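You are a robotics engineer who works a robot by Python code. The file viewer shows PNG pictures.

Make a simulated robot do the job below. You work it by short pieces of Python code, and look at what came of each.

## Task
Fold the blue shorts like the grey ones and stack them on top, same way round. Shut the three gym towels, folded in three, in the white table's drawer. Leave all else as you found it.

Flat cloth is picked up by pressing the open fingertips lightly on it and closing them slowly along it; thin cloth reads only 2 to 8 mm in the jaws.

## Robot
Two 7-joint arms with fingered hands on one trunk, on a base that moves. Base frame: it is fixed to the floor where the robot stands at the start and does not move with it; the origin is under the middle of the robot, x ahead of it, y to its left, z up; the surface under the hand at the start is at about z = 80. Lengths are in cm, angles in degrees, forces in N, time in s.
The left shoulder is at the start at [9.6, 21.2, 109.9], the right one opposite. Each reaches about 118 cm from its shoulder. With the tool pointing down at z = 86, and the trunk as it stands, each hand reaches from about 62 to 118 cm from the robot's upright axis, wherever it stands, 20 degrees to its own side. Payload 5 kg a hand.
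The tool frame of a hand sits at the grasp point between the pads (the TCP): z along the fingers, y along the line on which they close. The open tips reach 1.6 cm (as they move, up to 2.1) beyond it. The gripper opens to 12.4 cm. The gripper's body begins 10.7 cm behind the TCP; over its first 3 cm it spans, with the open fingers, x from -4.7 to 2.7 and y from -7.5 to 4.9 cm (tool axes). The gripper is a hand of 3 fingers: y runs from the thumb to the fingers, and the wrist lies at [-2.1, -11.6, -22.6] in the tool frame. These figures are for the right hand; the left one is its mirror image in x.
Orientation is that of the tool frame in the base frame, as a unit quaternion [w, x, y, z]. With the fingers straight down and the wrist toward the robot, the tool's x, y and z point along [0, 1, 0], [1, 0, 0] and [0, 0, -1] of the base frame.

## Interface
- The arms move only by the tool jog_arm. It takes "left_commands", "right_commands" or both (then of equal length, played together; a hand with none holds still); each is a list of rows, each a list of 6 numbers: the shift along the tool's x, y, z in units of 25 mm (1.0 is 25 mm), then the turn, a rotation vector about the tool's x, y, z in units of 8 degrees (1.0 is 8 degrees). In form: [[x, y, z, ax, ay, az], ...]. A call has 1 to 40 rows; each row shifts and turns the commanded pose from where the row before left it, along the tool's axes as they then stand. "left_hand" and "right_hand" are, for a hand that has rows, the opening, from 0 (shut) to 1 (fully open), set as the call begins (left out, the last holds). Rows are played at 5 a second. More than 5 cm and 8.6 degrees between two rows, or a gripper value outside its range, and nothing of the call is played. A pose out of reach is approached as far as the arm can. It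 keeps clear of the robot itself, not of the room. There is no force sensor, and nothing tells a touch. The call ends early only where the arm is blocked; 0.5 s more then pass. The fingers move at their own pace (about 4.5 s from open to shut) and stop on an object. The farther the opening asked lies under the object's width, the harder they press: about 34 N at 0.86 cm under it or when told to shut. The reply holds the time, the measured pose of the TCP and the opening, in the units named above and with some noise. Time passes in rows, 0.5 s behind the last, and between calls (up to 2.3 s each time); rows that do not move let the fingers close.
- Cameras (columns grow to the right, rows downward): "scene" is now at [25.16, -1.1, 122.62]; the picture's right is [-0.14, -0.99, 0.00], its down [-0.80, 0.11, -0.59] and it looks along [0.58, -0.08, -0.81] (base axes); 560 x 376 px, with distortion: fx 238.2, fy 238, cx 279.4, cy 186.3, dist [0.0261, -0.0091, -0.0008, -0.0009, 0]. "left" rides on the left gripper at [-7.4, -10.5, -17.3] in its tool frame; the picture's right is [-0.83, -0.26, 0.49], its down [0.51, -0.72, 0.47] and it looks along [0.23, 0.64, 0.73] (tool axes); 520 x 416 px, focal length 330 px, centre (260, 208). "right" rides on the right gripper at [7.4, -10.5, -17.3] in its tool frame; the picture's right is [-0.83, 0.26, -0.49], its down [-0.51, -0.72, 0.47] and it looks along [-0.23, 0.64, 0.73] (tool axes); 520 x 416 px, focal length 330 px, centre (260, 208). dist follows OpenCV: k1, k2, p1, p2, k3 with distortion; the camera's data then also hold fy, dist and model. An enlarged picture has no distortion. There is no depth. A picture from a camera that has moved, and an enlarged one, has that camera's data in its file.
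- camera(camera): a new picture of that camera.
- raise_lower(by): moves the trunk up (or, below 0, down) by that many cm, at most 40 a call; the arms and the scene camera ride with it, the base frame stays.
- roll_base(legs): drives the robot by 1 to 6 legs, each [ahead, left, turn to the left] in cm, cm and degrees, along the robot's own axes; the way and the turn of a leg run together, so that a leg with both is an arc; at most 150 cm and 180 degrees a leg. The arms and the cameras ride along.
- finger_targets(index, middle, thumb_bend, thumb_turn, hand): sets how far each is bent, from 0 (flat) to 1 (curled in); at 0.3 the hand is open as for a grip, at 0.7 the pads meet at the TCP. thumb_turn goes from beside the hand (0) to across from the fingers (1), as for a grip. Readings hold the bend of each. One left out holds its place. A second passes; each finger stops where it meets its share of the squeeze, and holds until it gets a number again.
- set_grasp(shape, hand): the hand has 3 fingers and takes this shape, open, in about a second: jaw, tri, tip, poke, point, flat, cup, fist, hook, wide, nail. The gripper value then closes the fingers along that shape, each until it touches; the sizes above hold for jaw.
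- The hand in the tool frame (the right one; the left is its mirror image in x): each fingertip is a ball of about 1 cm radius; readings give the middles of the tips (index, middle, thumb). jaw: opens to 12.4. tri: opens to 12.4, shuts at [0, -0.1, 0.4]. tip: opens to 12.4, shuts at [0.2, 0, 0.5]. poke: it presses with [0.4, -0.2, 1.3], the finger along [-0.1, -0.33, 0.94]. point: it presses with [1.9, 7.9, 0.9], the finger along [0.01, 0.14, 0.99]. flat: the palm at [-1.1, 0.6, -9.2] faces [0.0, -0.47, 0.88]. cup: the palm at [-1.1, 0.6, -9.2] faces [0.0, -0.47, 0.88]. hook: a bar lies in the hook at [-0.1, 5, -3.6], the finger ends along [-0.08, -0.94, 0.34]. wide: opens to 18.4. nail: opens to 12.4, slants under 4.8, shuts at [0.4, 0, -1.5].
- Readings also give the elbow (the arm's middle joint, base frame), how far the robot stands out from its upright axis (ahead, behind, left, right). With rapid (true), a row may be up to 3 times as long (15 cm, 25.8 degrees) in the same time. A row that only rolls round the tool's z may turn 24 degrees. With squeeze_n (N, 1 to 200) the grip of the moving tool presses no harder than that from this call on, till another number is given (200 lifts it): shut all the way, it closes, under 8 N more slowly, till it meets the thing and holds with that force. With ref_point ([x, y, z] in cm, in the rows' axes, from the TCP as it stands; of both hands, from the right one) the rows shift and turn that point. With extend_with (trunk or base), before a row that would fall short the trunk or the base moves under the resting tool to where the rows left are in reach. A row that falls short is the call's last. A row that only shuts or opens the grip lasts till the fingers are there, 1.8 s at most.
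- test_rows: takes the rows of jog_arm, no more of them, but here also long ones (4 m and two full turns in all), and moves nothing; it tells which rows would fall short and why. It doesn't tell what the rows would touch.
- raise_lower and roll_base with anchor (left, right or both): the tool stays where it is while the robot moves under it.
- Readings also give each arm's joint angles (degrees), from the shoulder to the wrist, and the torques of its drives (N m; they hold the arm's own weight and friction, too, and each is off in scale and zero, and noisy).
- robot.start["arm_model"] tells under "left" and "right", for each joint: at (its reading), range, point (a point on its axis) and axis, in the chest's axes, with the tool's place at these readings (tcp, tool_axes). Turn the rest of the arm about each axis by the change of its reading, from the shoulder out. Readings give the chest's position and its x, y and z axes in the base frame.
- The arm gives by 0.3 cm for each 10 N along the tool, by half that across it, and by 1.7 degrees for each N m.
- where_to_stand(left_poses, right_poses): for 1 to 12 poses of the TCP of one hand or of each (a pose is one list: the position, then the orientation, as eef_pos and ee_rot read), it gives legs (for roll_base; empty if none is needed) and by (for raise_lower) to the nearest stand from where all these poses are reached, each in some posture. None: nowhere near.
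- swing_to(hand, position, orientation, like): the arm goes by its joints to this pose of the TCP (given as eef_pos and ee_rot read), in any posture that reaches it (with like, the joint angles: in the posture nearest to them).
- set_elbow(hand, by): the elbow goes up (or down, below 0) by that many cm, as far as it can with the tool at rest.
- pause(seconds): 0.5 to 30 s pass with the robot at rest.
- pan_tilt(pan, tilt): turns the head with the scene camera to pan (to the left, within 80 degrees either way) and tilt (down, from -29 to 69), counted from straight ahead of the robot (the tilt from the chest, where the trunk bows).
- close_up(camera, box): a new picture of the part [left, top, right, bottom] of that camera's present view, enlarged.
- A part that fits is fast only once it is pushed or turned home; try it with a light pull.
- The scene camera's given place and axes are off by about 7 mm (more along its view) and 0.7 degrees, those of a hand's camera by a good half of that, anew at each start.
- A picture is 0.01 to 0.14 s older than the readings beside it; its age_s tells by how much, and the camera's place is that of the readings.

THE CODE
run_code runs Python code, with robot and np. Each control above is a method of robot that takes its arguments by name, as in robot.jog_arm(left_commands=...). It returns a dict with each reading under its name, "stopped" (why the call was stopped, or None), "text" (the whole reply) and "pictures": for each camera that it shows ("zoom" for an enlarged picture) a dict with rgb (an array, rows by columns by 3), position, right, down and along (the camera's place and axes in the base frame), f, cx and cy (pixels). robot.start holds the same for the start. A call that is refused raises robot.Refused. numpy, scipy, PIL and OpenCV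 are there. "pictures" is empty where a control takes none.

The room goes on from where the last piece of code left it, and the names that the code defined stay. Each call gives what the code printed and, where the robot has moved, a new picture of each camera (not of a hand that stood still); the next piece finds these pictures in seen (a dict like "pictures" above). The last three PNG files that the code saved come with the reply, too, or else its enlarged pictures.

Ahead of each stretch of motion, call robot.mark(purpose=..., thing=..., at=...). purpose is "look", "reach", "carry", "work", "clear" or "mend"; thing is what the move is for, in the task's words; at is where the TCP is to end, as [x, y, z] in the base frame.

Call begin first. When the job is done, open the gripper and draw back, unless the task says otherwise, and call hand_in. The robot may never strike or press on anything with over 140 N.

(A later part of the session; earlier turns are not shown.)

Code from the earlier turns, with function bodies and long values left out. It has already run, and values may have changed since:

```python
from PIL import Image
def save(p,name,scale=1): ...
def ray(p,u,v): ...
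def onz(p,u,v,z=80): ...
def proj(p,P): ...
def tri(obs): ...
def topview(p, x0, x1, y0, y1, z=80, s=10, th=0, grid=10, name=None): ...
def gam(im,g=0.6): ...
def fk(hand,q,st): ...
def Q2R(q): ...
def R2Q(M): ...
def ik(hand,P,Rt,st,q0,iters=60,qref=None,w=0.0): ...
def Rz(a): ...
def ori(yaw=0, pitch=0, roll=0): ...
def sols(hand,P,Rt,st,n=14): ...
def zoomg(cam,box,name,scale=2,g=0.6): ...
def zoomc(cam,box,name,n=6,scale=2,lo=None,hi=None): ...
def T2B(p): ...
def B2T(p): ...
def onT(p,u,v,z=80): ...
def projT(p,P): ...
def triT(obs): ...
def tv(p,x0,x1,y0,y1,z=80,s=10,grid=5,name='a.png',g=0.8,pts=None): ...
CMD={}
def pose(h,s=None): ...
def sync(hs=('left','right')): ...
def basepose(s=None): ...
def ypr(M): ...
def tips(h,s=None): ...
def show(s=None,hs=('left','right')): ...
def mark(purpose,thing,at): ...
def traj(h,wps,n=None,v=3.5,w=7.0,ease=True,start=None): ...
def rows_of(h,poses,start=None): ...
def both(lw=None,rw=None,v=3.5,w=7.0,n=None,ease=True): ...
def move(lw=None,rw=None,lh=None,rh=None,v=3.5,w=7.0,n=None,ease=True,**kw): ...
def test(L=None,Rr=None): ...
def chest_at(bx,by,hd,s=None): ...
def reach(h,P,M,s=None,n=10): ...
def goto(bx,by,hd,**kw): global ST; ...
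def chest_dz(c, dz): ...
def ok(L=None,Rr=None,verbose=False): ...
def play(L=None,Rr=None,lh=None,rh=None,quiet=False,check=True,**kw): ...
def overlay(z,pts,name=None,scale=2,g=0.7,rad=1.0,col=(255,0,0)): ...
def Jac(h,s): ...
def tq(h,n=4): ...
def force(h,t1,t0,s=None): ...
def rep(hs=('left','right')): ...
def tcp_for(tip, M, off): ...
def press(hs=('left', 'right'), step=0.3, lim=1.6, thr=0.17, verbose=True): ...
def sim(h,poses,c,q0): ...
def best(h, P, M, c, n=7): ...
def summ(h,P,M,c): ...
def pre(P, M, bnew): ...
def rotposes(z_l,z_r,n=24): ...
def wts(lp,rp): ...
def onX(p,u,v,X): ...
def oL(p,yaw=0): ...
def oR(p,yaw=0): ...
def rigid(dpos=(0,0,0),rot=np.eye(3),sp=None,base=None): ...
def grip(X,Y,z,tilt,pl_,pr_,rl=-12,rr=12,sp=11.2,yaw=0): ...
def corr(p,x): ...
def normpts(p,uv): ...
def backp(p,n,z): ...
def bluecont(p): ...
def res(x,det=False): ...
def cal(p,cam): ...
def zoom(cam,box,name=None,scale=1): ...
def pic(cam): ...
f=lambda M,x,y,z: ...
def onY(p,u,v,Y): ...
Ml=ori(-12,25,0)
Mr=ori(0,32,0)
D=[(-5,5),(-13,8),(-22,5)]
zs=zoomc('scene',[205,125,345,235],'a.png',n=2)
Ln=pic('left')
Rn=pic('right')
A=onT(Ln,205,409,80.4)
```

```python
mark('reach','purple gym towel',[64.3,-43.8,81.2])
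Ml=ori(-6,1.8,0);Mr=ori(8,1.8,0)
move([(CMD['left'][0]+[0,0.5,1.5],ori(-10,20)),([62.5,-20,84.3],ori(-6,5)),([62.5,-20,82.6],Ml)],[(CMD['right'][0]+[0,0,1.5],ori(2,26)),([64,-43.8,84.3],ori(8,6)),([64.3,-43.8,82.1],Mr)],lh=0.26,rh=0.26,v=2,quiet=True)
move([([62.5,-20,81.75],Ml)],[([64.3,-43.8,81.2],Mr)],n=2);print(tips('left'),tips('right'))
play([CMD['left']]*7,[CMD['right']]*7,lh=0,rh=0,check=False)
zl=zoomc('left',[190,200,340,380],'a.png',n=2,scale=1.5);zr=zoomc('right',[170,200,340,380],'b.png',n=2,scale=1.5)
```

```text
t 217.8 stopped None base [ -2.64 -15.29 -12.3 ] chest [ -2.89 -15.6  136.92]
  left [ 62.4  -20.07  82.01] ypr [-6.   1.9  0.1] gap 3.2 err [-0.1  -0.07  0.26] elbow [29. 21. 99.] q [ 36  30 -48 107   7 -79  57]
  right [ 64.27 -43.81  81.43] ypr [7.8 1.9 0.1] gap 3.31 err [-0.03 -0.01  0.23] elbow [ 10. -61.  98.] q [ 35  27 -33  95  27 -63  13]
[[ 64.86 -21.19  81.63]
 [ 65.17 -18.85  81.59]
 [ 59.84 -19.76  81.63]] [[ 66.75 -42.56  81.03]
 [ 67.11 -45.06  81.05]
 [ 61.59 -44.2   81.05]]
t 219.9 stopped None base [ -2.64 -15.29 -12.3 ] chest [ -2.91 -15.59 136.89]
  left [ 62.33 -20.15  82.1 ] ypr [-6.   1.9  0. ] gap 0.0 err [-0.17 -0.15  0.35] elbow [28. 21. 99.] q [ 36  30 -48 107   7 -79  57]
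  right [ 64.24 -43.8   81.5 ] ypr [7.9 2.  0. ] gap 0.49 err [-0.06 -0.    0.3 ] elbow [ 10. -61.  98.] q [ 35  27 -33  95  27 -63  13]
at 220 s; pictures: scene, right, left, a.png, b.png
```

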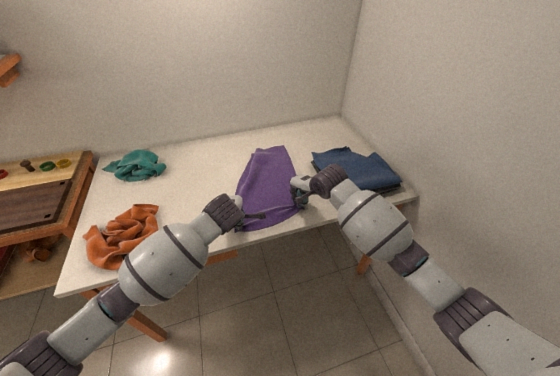

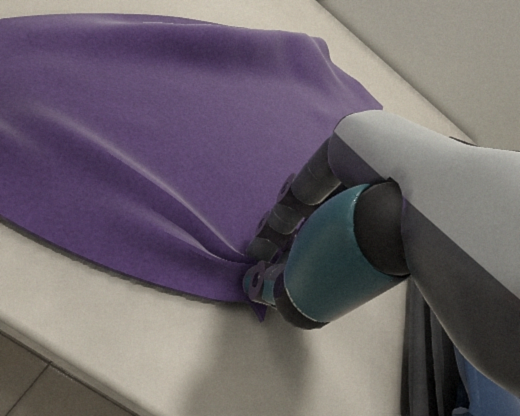

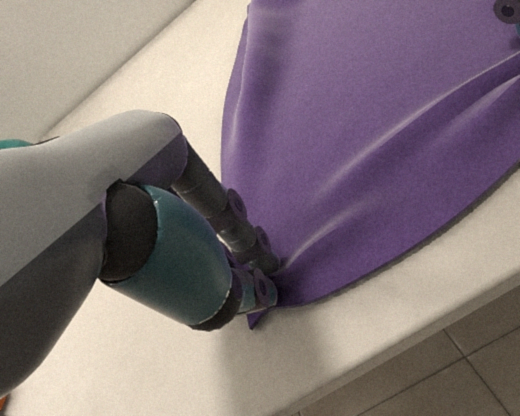

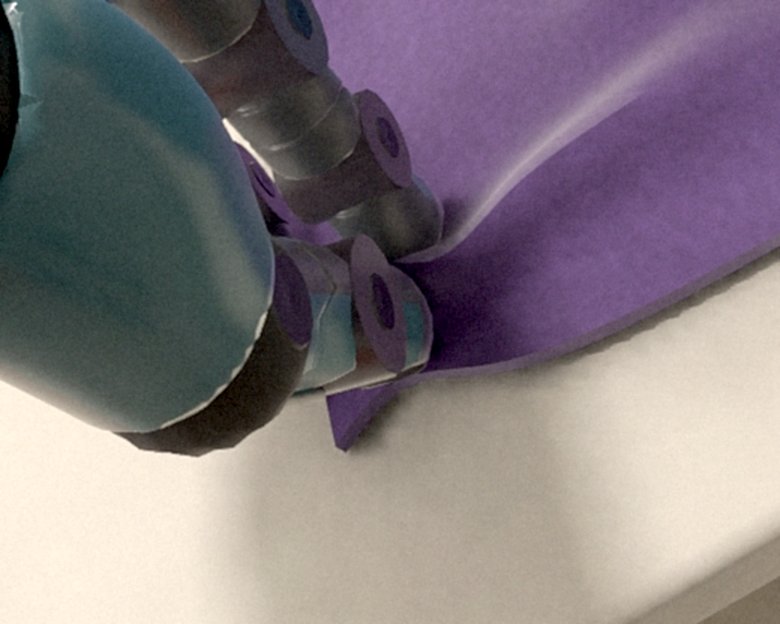

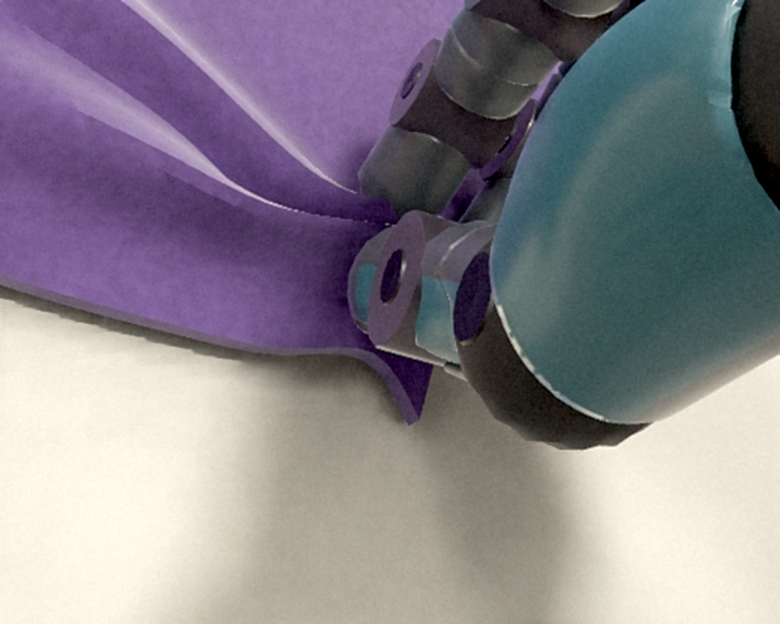

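```python
def g2(X,Y,z,p,sp,yl=-6,yr=6,pr_=None): return ([X,Y+sp/2,z+0.25],ori(yl,p,0)),([X,Y-sp/2,z-0.25],ori(yr,p if pr_ is None else pr_,0))
def mv2(gs,**kw): return move([a for a,b in gs],[b for a,b in gs],**kw)
mark('carry','purple gym towel',[90,-47,130])
mv2([g2(65,-32.3,88,8,24.2),g2(75,-33.5,107,20,24.6),g2(90,-35,130,32,24.6)],v=3.2)
ST=robot.pan_tilt(pan=-3,tilt=36)
```

```text
t 224.8 stopped None base [ -2.64 -15.29 -12.3 ] chest [ -2.7  -15.63 136.85]
  left [ 89.86 -22.72 130.21] ypr [-5.9 31.9 -0.2] gap 0.0 err [-0.14 -0.02 -0.04] elbow [ 48.  12. 119.] q [ 74  23 -39  92   9 -77  42]
  right [ 89.94 -47.29 129.71] ypr [ 5.7 32.2 -0.2] gap 0.07 err [-0.06  0.01 -0.04] elbow [ 33. -58. 117.] q [ 72  17 -26  79  31 -60   8]
at 226 s; pictures: scene, right, left
```

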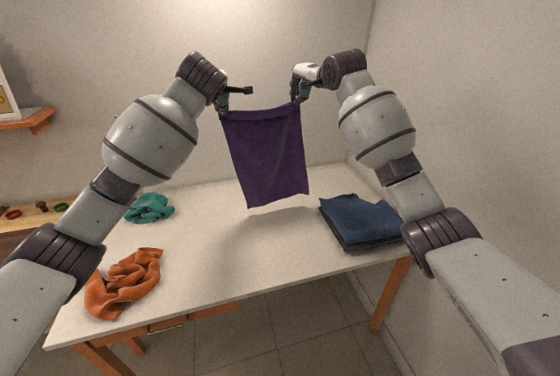

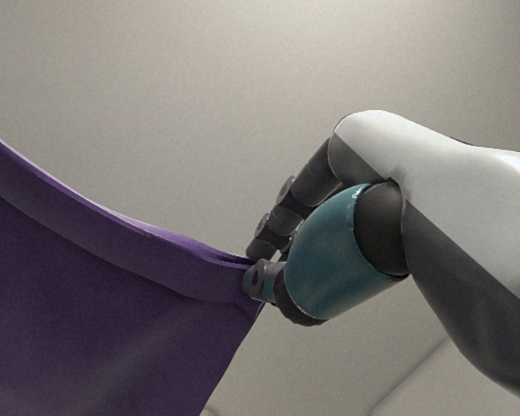

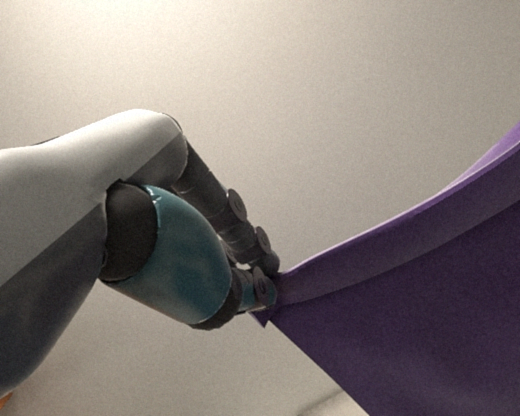

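```python
zs=zoomc('scene',[200,85,340,220],'a.png',n=2);Sn=pic('scene')
for X in (89,91,93): print(X,onX(Sn,248,208,X),onX(Sn,310,195.5,X))
mark('work','purple gym towel',[52,-47,93])
mv2([g2(94,-35,127,32,24.6),g2(88,-35,121,30,24.6),g2(70,-35,105,28,24.6),g2(54,-35,93,26,24.6)],v=2.8)
ST=robot.pan_tilt(pan=-3,tilt=48)
zs=zoomc('scene',[205,130,345,240],'c.png',n=2);tv([zs],50,105,-62,-8,z=80.4,s=14,name='b.png')
```

```text
89 [ 89.   -26.69  87.49] [ 89.   -55.02  87.89]
91 [ 91.   -26.88  85.78] [ 91.   -55.93  86.19]
93 [ 93.   -27.06  84.06] [ 93.   -56.84  84.49]
t 233.2 stopped None base [ -2.64 -15.29 -12.3 ] chest [ -2.74 -15.63 136.89]
  left [ 53.9  -22.8   93.18] ypr [-6.  25.9  0.2] gap 0.0 err [-0.1  -0.1  -0.07] elbow [24. 23. 97.] q [ 30  31 -55 127 -23 -85  66]
  right [ 54.06 -47.27  92.77] ypr [ 5.9 25.8 -0.2] gap 0.06 err [0.06 0.03 0.02] elbow [ -7. -64.  97.] q [ 12  36 -17 122  19 -47  19]
at 234 s; pictures: scene, right, left, a.png, c.png, b.png
```

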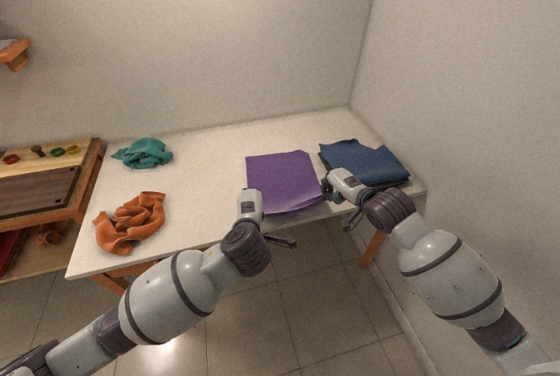

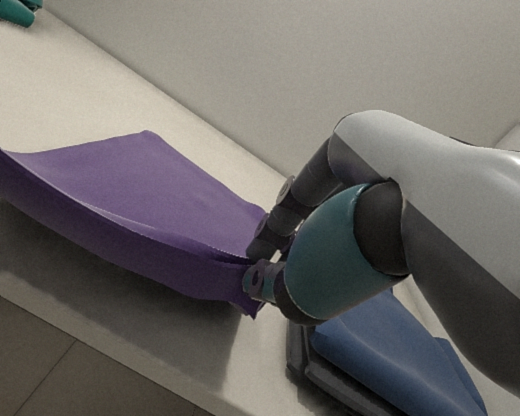

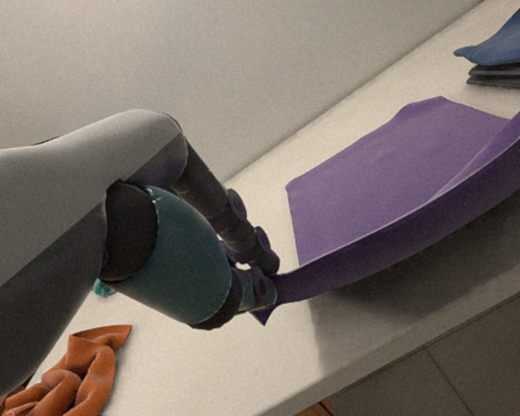

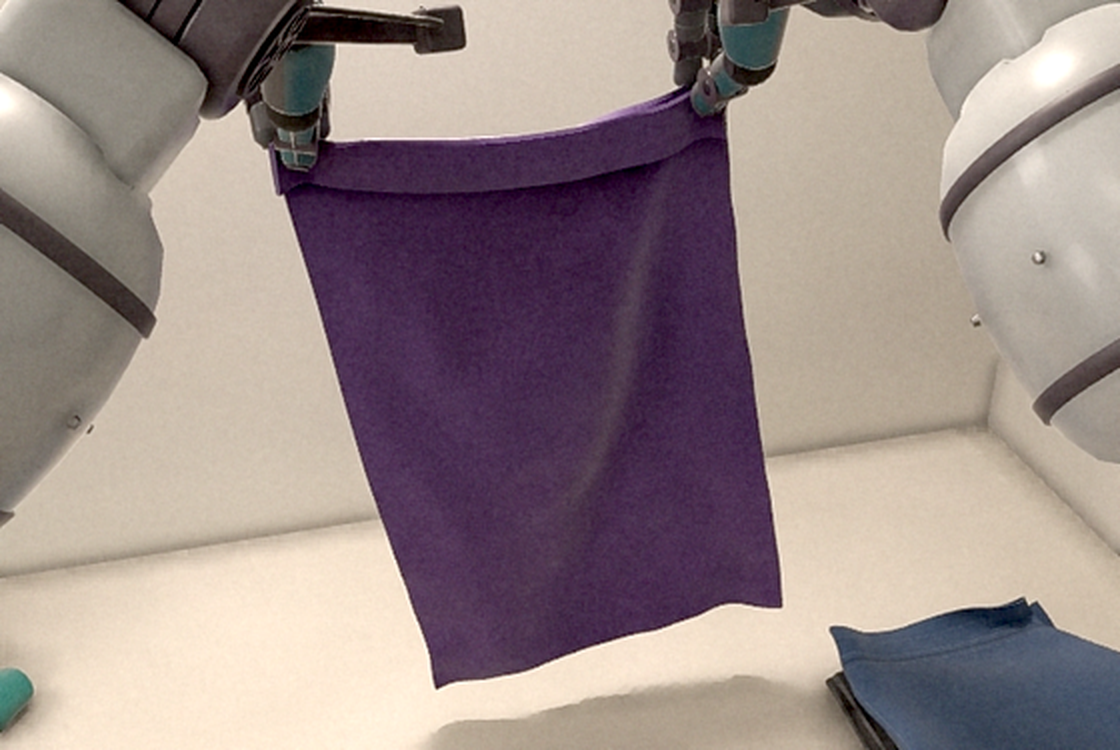

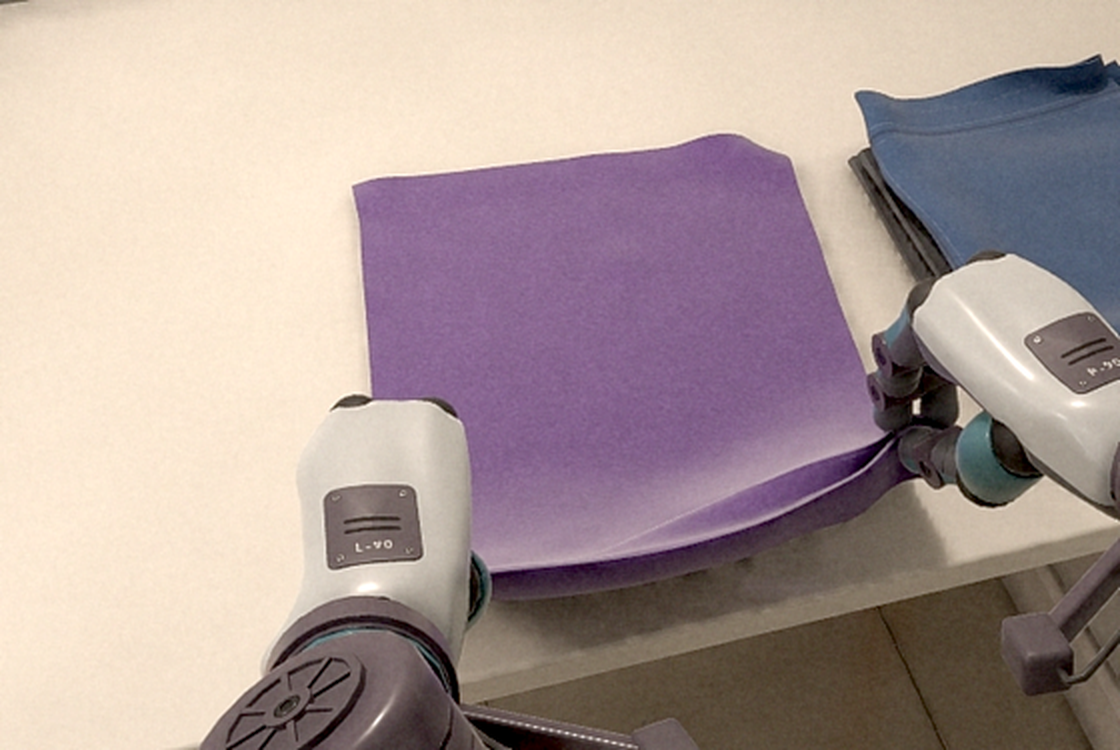

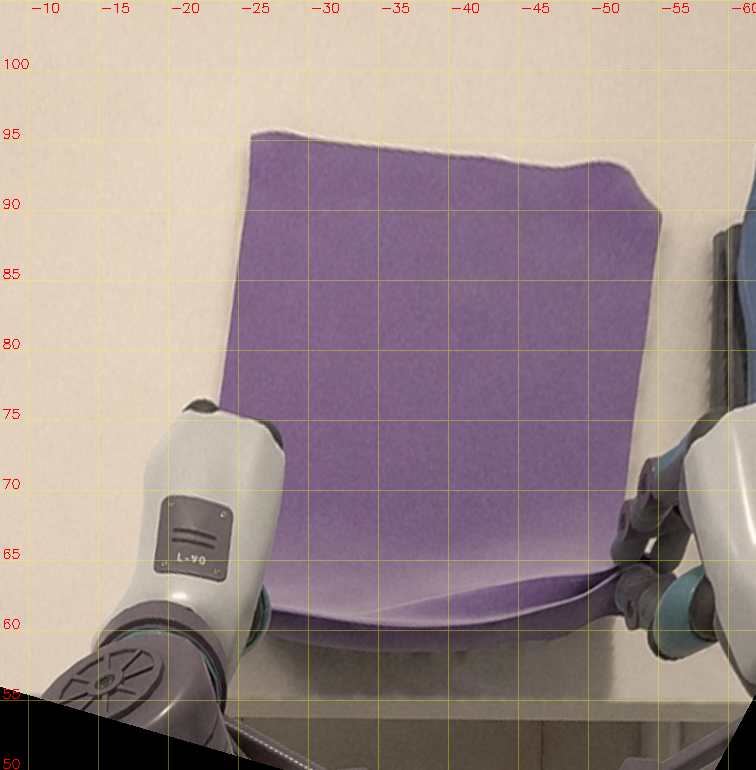

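```python
mark('work','purple gym towel',[66.9,-49.3,83.2])
lw=[([60,-23.6,91.8],ori(-6,16)),([67,-24.9,89.3],ori(-7,2)),([72.4,-25.6,83.8],ori(-8,-10))]
rw=[([57,-48,89.8],ori(2,16)),([62.3,-48.9,87.5],ori(-3,2)),([66.7,-49.3,83.3],ori(-6,-10))]
move(lw,rw,v=2)
zs=zoomc('scene',[205,130,345,240],'c.png',n=2)
```

```text
t 237.5 stopped None base [ -2.64 -15.29 -12.3 ] chest [ -2.79 -15.66 136.88]
  left [ 72.31 -25.68  83.86] ypr [-7.6 -9.9  0.1] gap 0.0 err [-0.09 -0.08  0.06] elbow [ 37.  11. 102.] q [ 50  19 -45  84  21 -82  44]
  right [ 66.63 -49.33  83.44] ypr [-6.1 -9.9 -0.2] gap 0.0 err [-0.07 -0.03  0.14] elbow [ 16. -58.  99.] q [ 41  22 -28  87  24 -79  18]
at 237 s; pictures: scene, right, left, c.png
```

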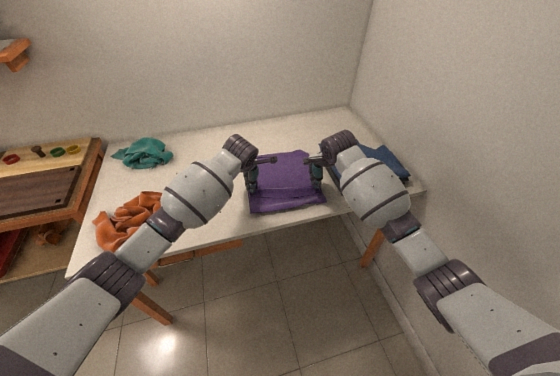

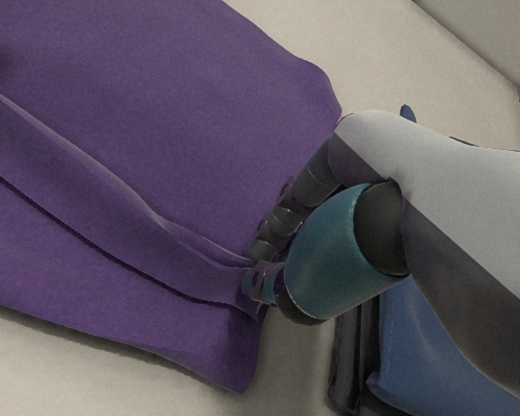

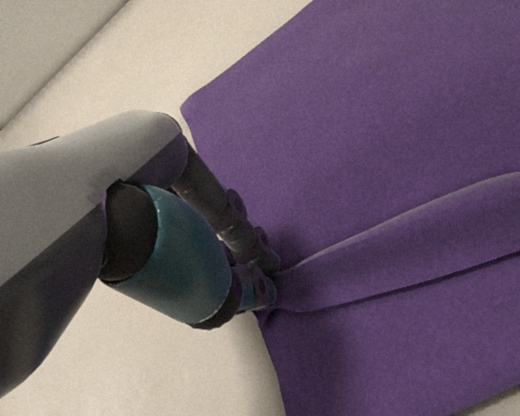

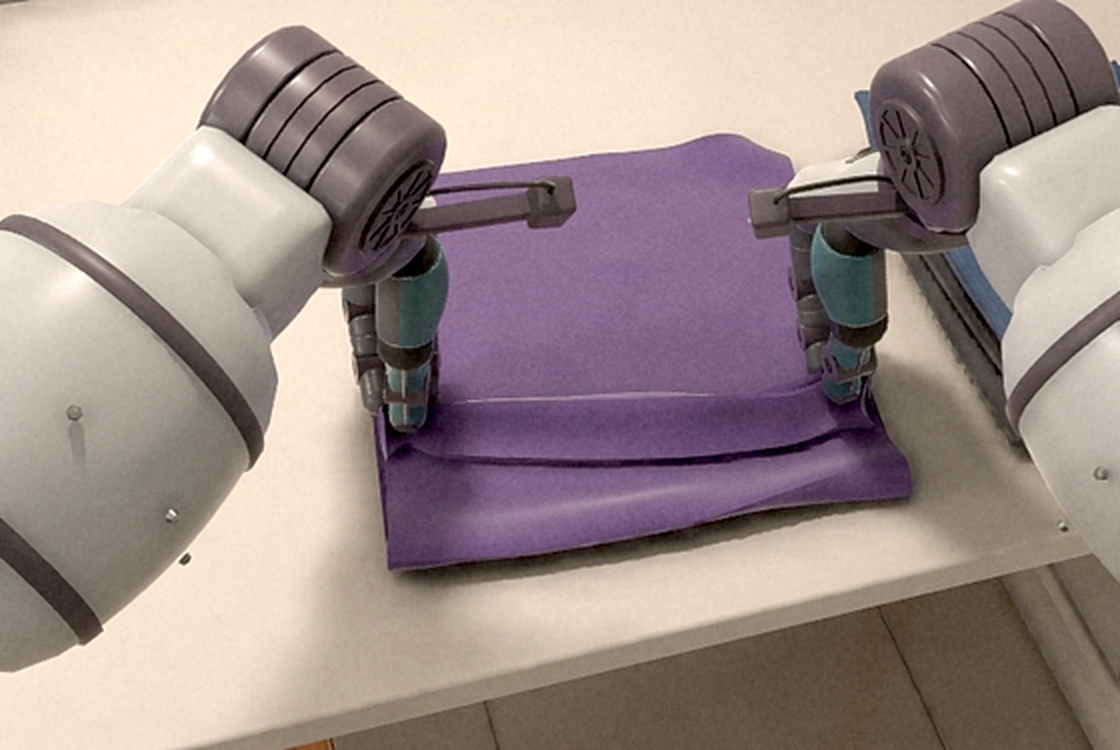

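```python
th45=[0,-3.9,0.33];f45=lambda M,x,y,z:(tcp_for([x,y,z],M,th45),M)
Ml=ori(-7,12);Mr=ori(-6,12)
L,Rr=both([([71.8,-25.8,84.0],ori(-8,-2))],[([66.1,-49,83.5],ori(-6,-2))],n=7,ease=False);play(L,Rr,lh=0.45,rh=0.45,quiet=True)
zs=zoomc('scene',[235,160,335,230],'a.png',n=2)
move([f45(Ml,67.3,-26.5,82.5),f45(Ml,77.5,-27.6,82.4),f45(Ml,79,-27.6,86)],[f45(Mr,61.6,-47.3,81.9),f45(Mr,73.8,-48.7,81.8),f45(Mr,75.3,-48.9,85.5)],v=1.7)
zs=zoomc('scene',[205,130,345,240],'c.png',n=2)
```

```text
t 242.3 stopped None base [ -2.64 -15.29 -12.3 ] chest [ -2.73 -15.66 136.85]
  left [ 82.72 -28.11  87.13] ypr [-7.  11.9 -0.3] gap 5.65 err [ 0.   -0.05 -0.  ] elbow [ 38.   9. 103.] q [ 52  18 -47  79   4 -64  51]
  right [ 79.01 -49.34  86.67] ypr [-6.  11.8 -0.2] gap 5.7 err [-0.02 -0.05  0.04] elbow [ 19. -56. 100.] q [ 44  18 -27  79  15 -56  19]
at 242 s; pictures: scene, right, left, a.png, c.png
```

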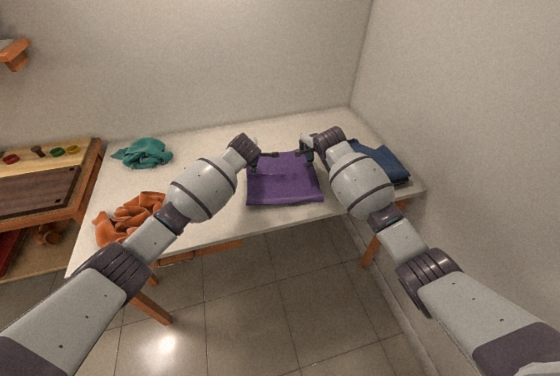

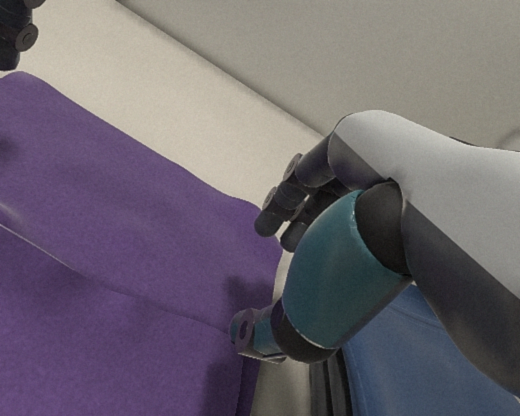

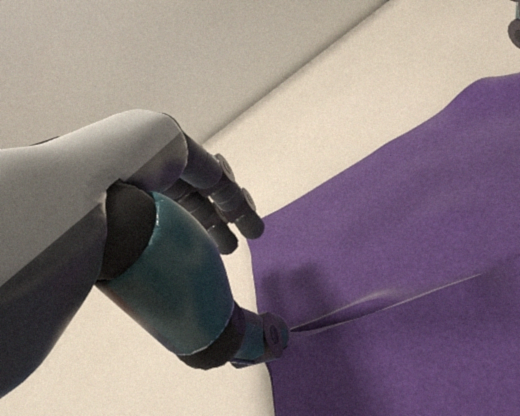

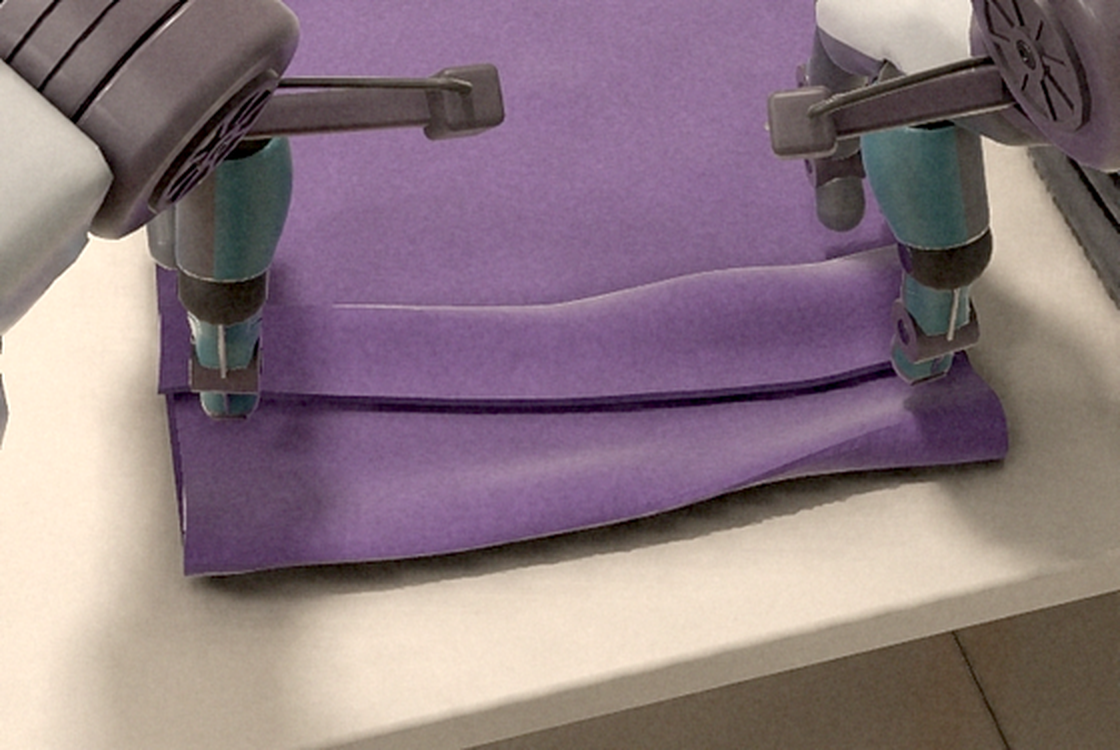

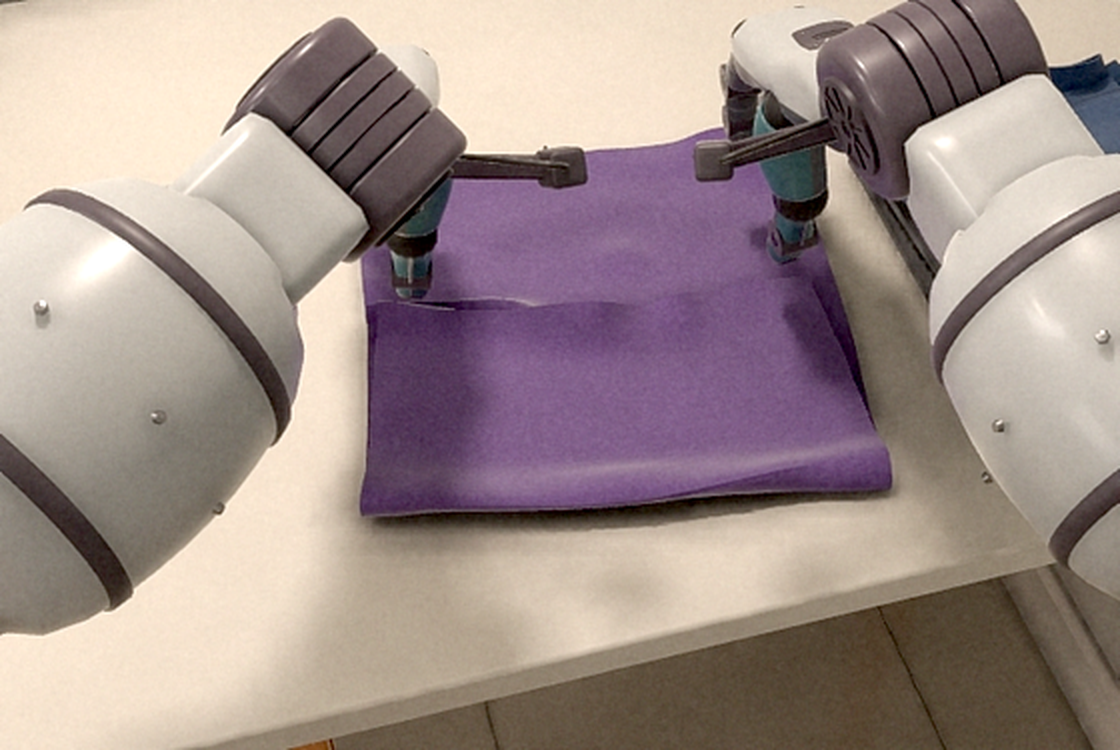

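```python
Ln=pic('left');Rn=pic('right')
tv([zs],52,102,-60,-15,z=80.8,s=15,name='a.png')
o1=tv([Ln],68,102,-57,-20,z=80.8,s=14,name=None);o2=tv([Rn],68,102,-57,-20,z=80.4,s=14,name=None)
Image.fromarray(np.hstack([o1,o2])).save('b.png');zl=zoomc('left',[240,200,500,400],'c.png',n=3)
```

```text
at 242 s; pictures: a.png, b.png, c.png
```

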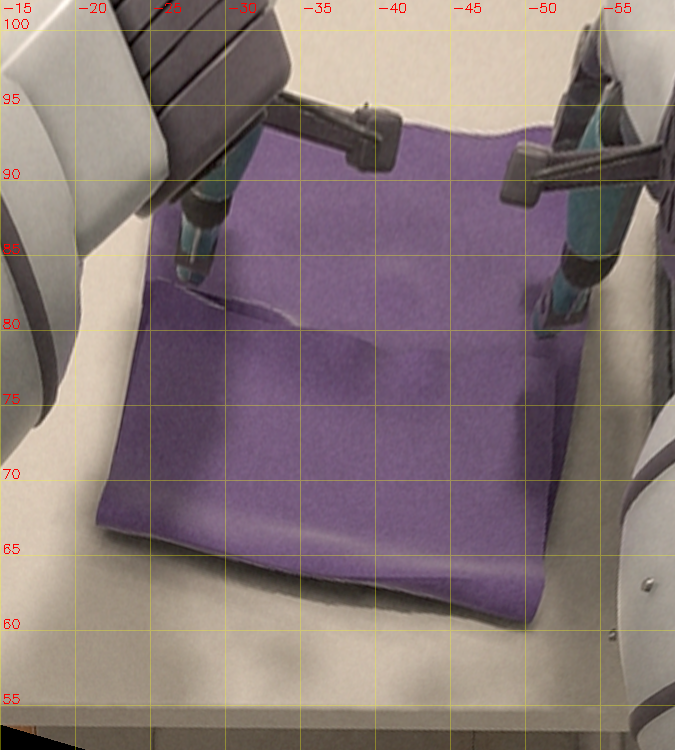

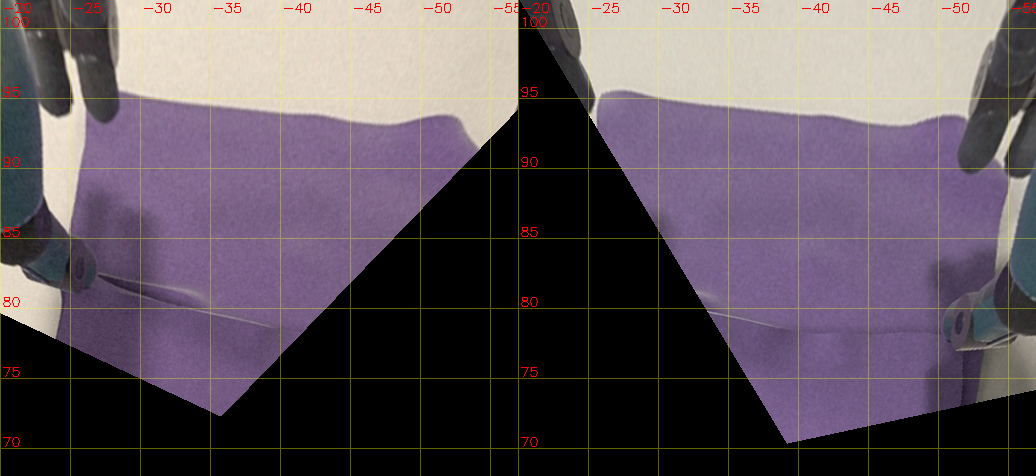

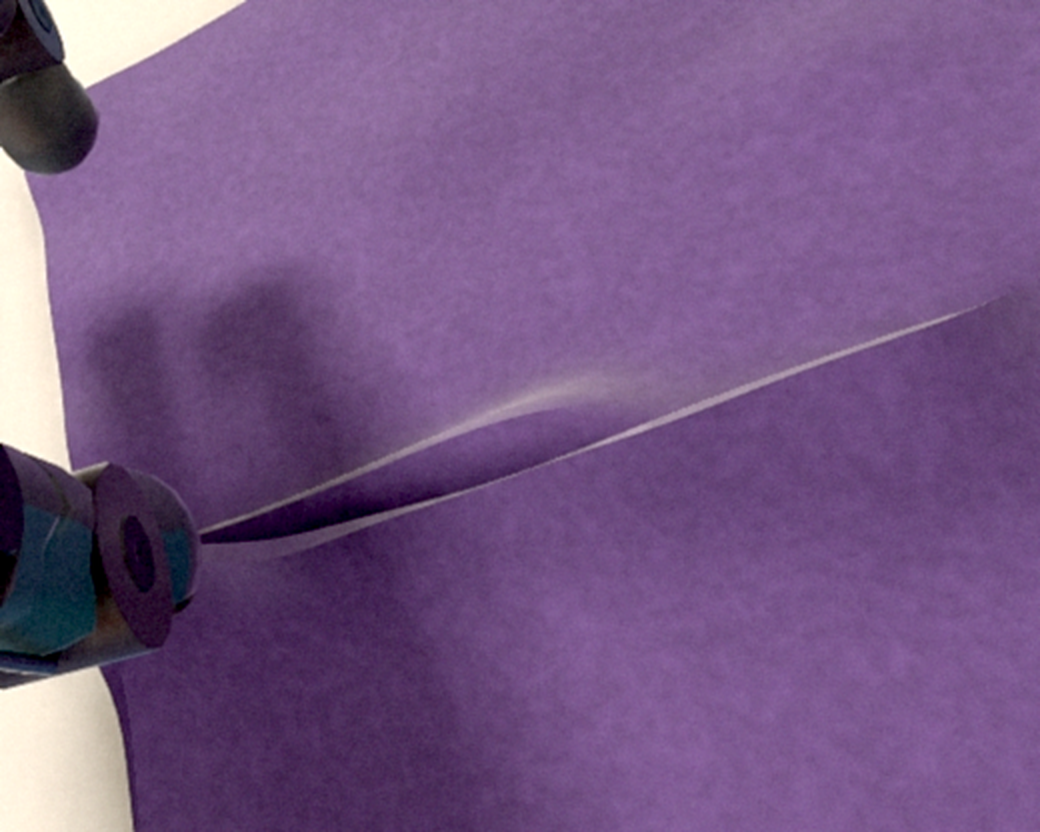

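```python
mark('reach','purple gym towel',[89.5,-51.6,81])
Ml=ori(-7,-2.5);Mr=ori(-8,-2.5)
move([([93,-28.2,86.5],ori(-7,0)),([93.9,-28.2,84],Ml),([93.9,-28.2,82.1],Ml)],[([89,-51.5,86.5],ori(-8,0)),([89.6,-51.6,84],Mr),([89.6,-51.6,81.5],Mr)],lh=0.27,rh=0.27,v=2,quiet=True)
move([([93.9,-28.2,81.45],Ml)],[([89.6,-51.6,80.8],Mr)],n=2);print(tips('left'),tips('right'))
zl=zoomc('left',[190,200,340,380],'a.png',n=2,scale=1.5);zr=zoomc('right',[170,200,340,380],'b.png',n=2,scale=1.5)
```

```text
t 245.6 stopped None base [ -2.64 -15.29 -12.3 ] chest [ -2.88 -15.61 136.88]
  left [ 93.93 -28.27  81.81] ypr [-7.  -2.4 -0.2] gap 3.35 err [ 0.03 -0.07  0.36] elbow [ 45.  -5. 115.] q [ 70   2 -44  28  22 -50  30]
  right [ 89.61 -51.65  81.27] ypr [-8.1 -2.4 -0.1] gap 3.54 err [ 0.01 -0.05  0.47] elbow [ 36. -47. 115.] q [ 70   3 -28  23  23 -46   4]
[[ 96.36 -29.43  81.28]
 [ 96.7  -26.97  81.2 ]
 [ 91.23 -27.92  81.61]] [[ 92.28 -51.18  80.66]
 [ 92.03 -53.54  80.64]
 [ 86.95 -51.39  81.02]]
at 246 s; pictures: scene, right, left, a.png, b.png
```

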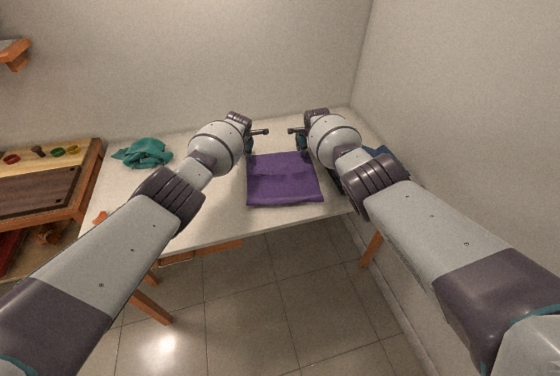

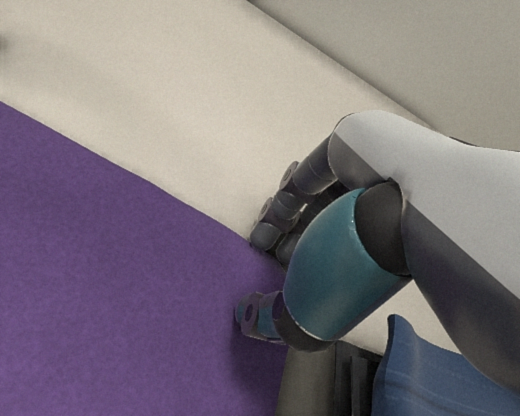

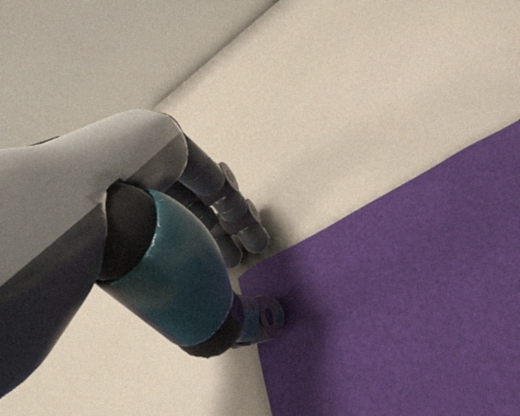

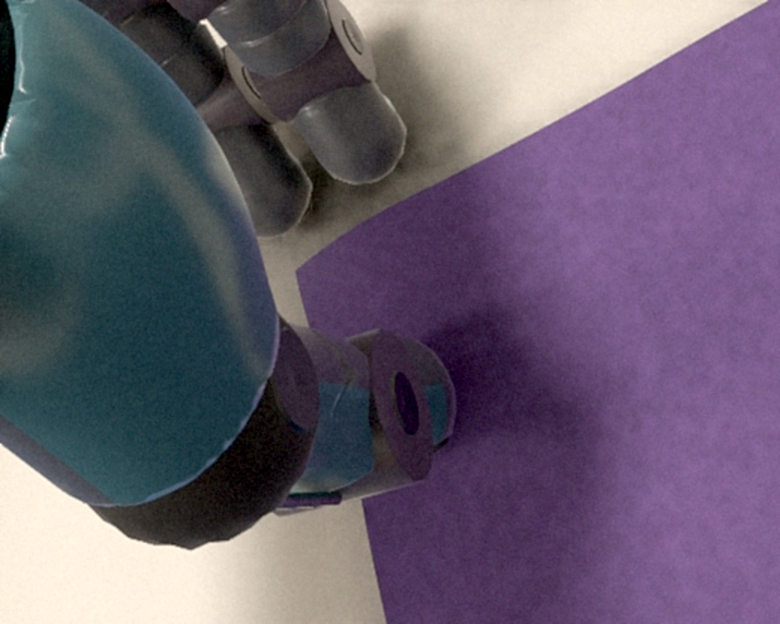

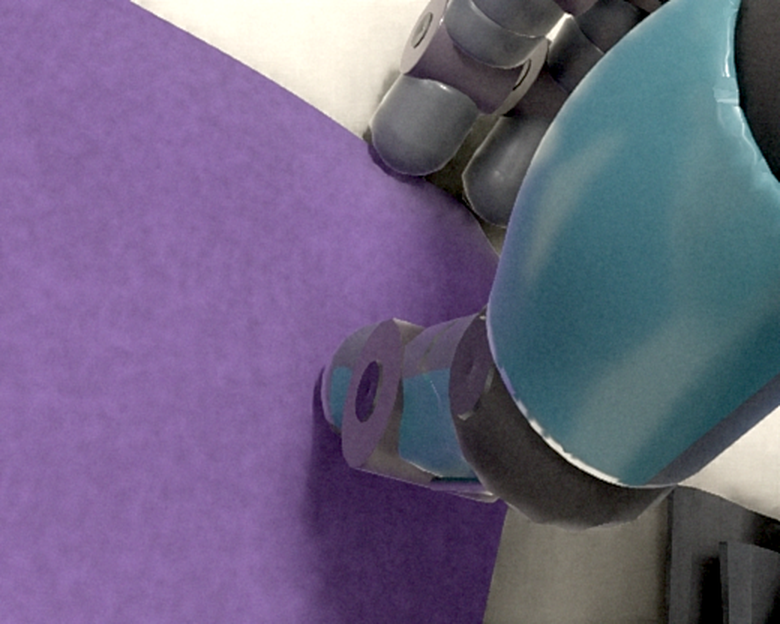

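```python
play([CMD['left']]*7,[CMD['right']]*7,lh=0,rh=0,check=False)
mark('work','purple gym towel',[65,-48.5,84])
move([([93.5,-28.2,84],ori(-7,2)),([90,-27.8,89.5],ori(-7,8))],[([88.8,-51.6,83.5],ori(-8,2)),([85,-51.3,88.3],ori(-8,8))],v=2)
zl=zoomc('left',[190,200,420,400],'a.png',n=2,scale=1.5);zr=zoomc('right',[100,200,340,400],'b.png',n=2,scale=1.5)
zs=zoomc('scene',[235,140,335,220],'c.png',n=2)
```

```text
t 247.9 stopped None base [ -2.64 -15.29 -12.3 ] chest [ -2.86 -15.63 136.85]
  left [ 93.88 -28.34  81.79] ypr [-7.  -2.5 -0.2] gap 0.0 err [-0.02 -0.14  0.34] elbow [ 45.  -5. 114.] q [ 70   2 -44  28  22 -50  30]
  right [ 89.64 -51.61  81.33] ypr [-8.1 -2.5 -0.1] gap 0.0 err [ 0.04 -0.01  0.53] elbow [ 36. -47. 115.] q [ 70   3 -28  24  23 -46   5]
t 250.3 stopped None base [ -2.64 -15.29 -12.3 ] chest [ -2.73 -15.65 136.86]
  left [ 90.06 -27.83  89.56] ypr [-6.7  7.9 -0.1] gap 0.0 err [ 0.06 -0.03  0.06] elbow [ 43.   5. 108.] q [ 61  14 -47  64  12 -61  44]
  right [ 84.93 -51.34  88.35] ypr [-8.2  8.1 -0.2] gap 0.0 err [-0.07 -0.04  0.05] elbow [ 26. -54. 105.] q [ 54  15 -29  65  18 -56  17]
at 250 s; pictures: scene, right, left, a.png, b.png, c.png
```

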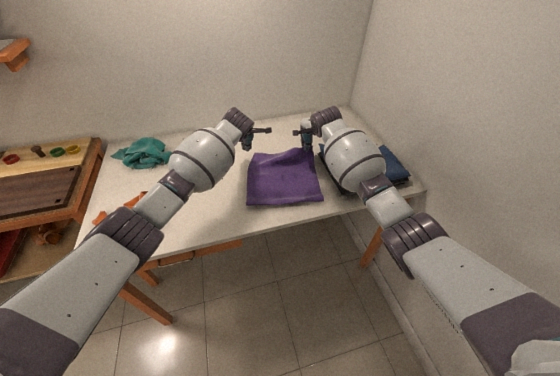

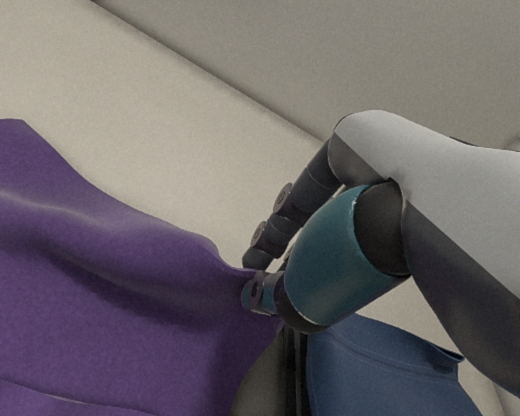

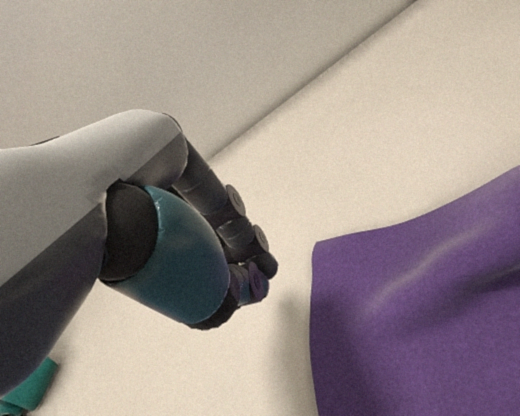

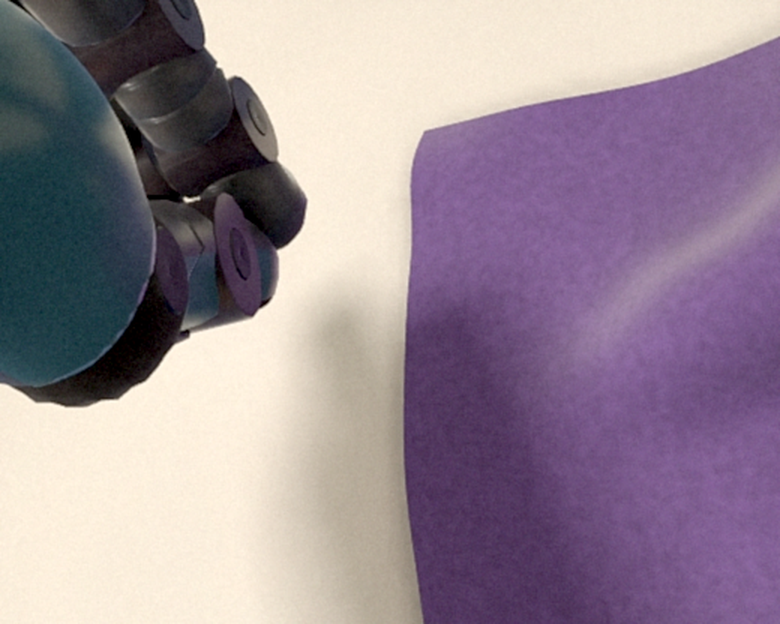

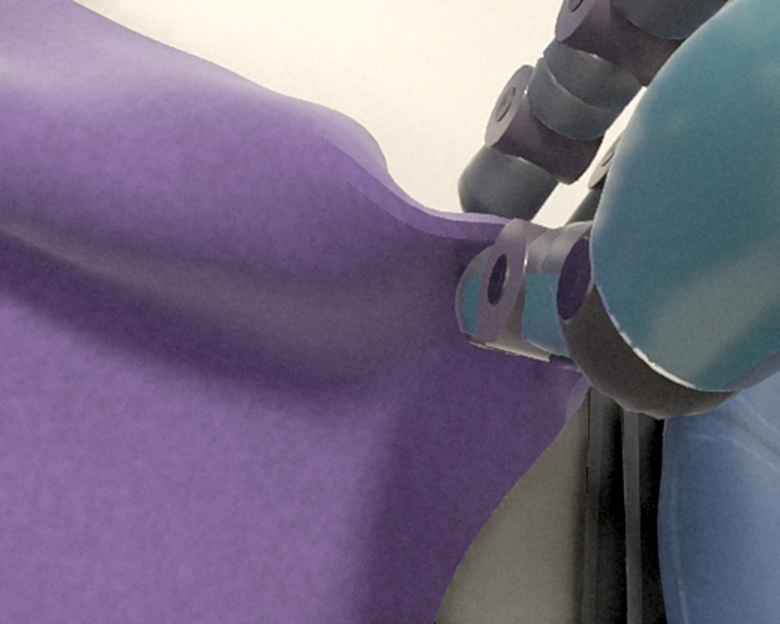

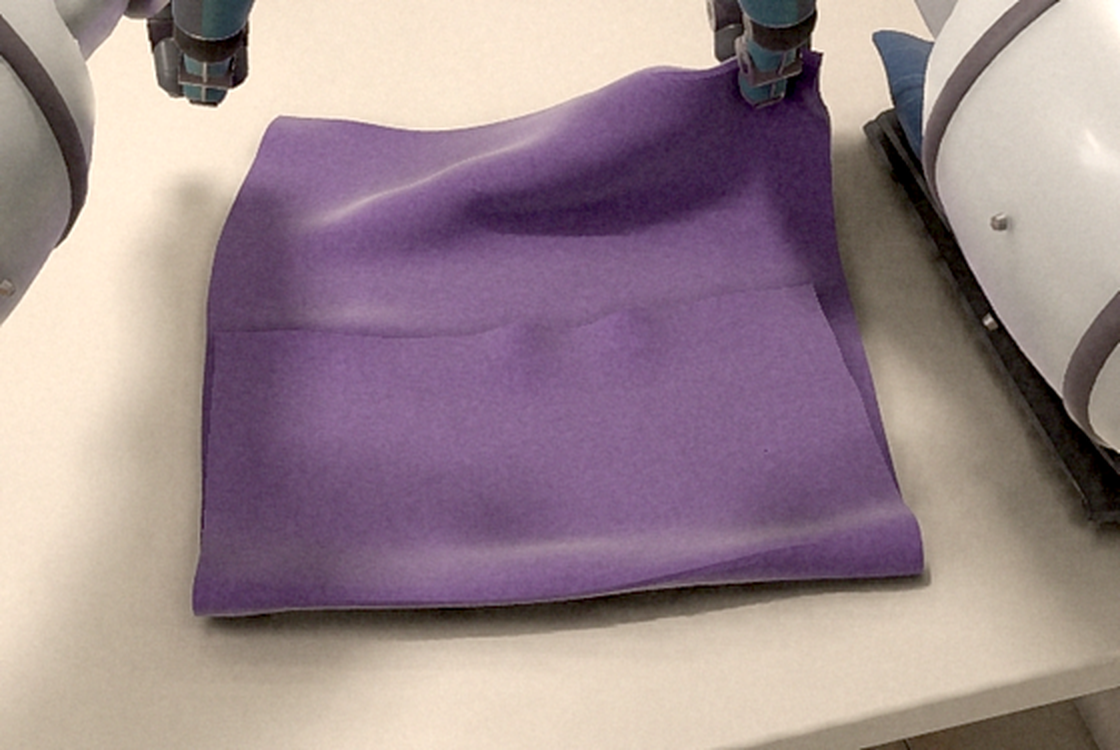

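```python
Rn=pic('right');Ln=pic('left')
print(triT([(zl,425/1.5,130/1.5),(zs,278/2,117/2)]),triT([(zl,425/1.5,130/1.5),(Rn,22,119)]))
o1=tv([Ln],76,102,-48,-20,z=80.8,s=18,name=None);o2=tv([zs],76,102,-48,-20,z=80.8,s=18,name=None)
Image.fromarray(np.hstack([o1,o2])).save('b.png')
```

```text
(array([ 97.63, -31.41,  79.97]), array([0.08, 0.08])) (array([ 96.27, -31.53,  81.24]), array([0.19, 0.19]))
at 250 s; pictures: b.png
```

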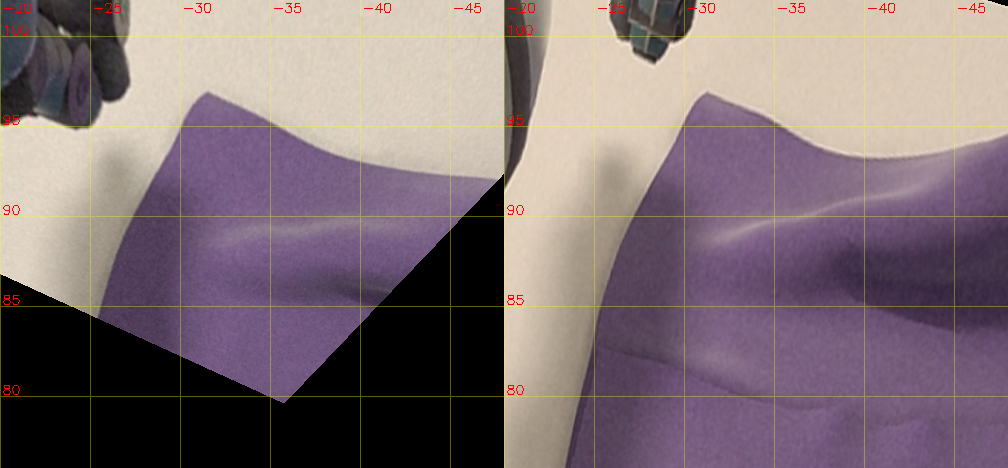

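```python
mark('mend','purple gym towel',[93,-32.3,81.6])
Ml=ori(-24,1)
move([([92.6,-31.8,86.5],ori(-22,2)),([93,-32.3,82.4],Ml)],None,lh=0.29,v=1.6,quiet=True)
move([([93,-32.3,81.6],Ml)],None,n=2);print(tips('left'))
zl=zoomc('left',[190,200,340,380],'a.png',n=2,scale=1.5)
play([CMD['left']]*7,None,lh=0,check=False)
move([([93,-30.5,85],ori(-18,3)),([90.5,-27.9,89.5],ori(-9,8))],None,v=2)
zl=zoomc('left',[190,200,420,400],'b.png',n=2,scale=1.5)
zs=zoomc('scene',[235,140,335,220],'c.png',n=2)
```

```text
t 253.2 stopped None base [ -2.64 -15.29 -12.3 ] chest [ -2.87 -15.61 136.88]
  left [ 92.99 -32.39  81.99] ypr [-24.2   1.2  -0.1] gap 3.44 err [-0.01 -0.09  0.39] elbow [ 45.  -5. 114.] q [ 70   2 -46  30  34 -43  11]
[[ 95.06 -34.31  81.53]
 [ 96.05 -32.12  81.57]
 [ 90.39 -31.13  81.5 ]]
t 255.1 stopped None base [ -2.64 -15.29 -12.3 ] chest [ -2.86 -15.61 136.86]
  left [ 93.   -32.42  82.06] ypr [-24.2   1.2  -0.1] gap 0.0 err [ 0.   -0.12  0.46] elbow [ 45.  -5. 114.] q [ 70   2 -46  30  34 -43  11]
t 257.0 stopped None base [ -2.64 -15.29 -12.3 ] chest [ -2.71 -15.66 136.89]
  left [ 90.49 -27.96  89.66] ypr [-9.   8.1  0.1] gap 0.0 err [-0.01 -0.06  0.16] elbow [ 43.   6. 109.] q [ 62  14 -48  63  15 -59  42]
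at 257 s; pictures: scene, left, a.png, b.png, c.png
```

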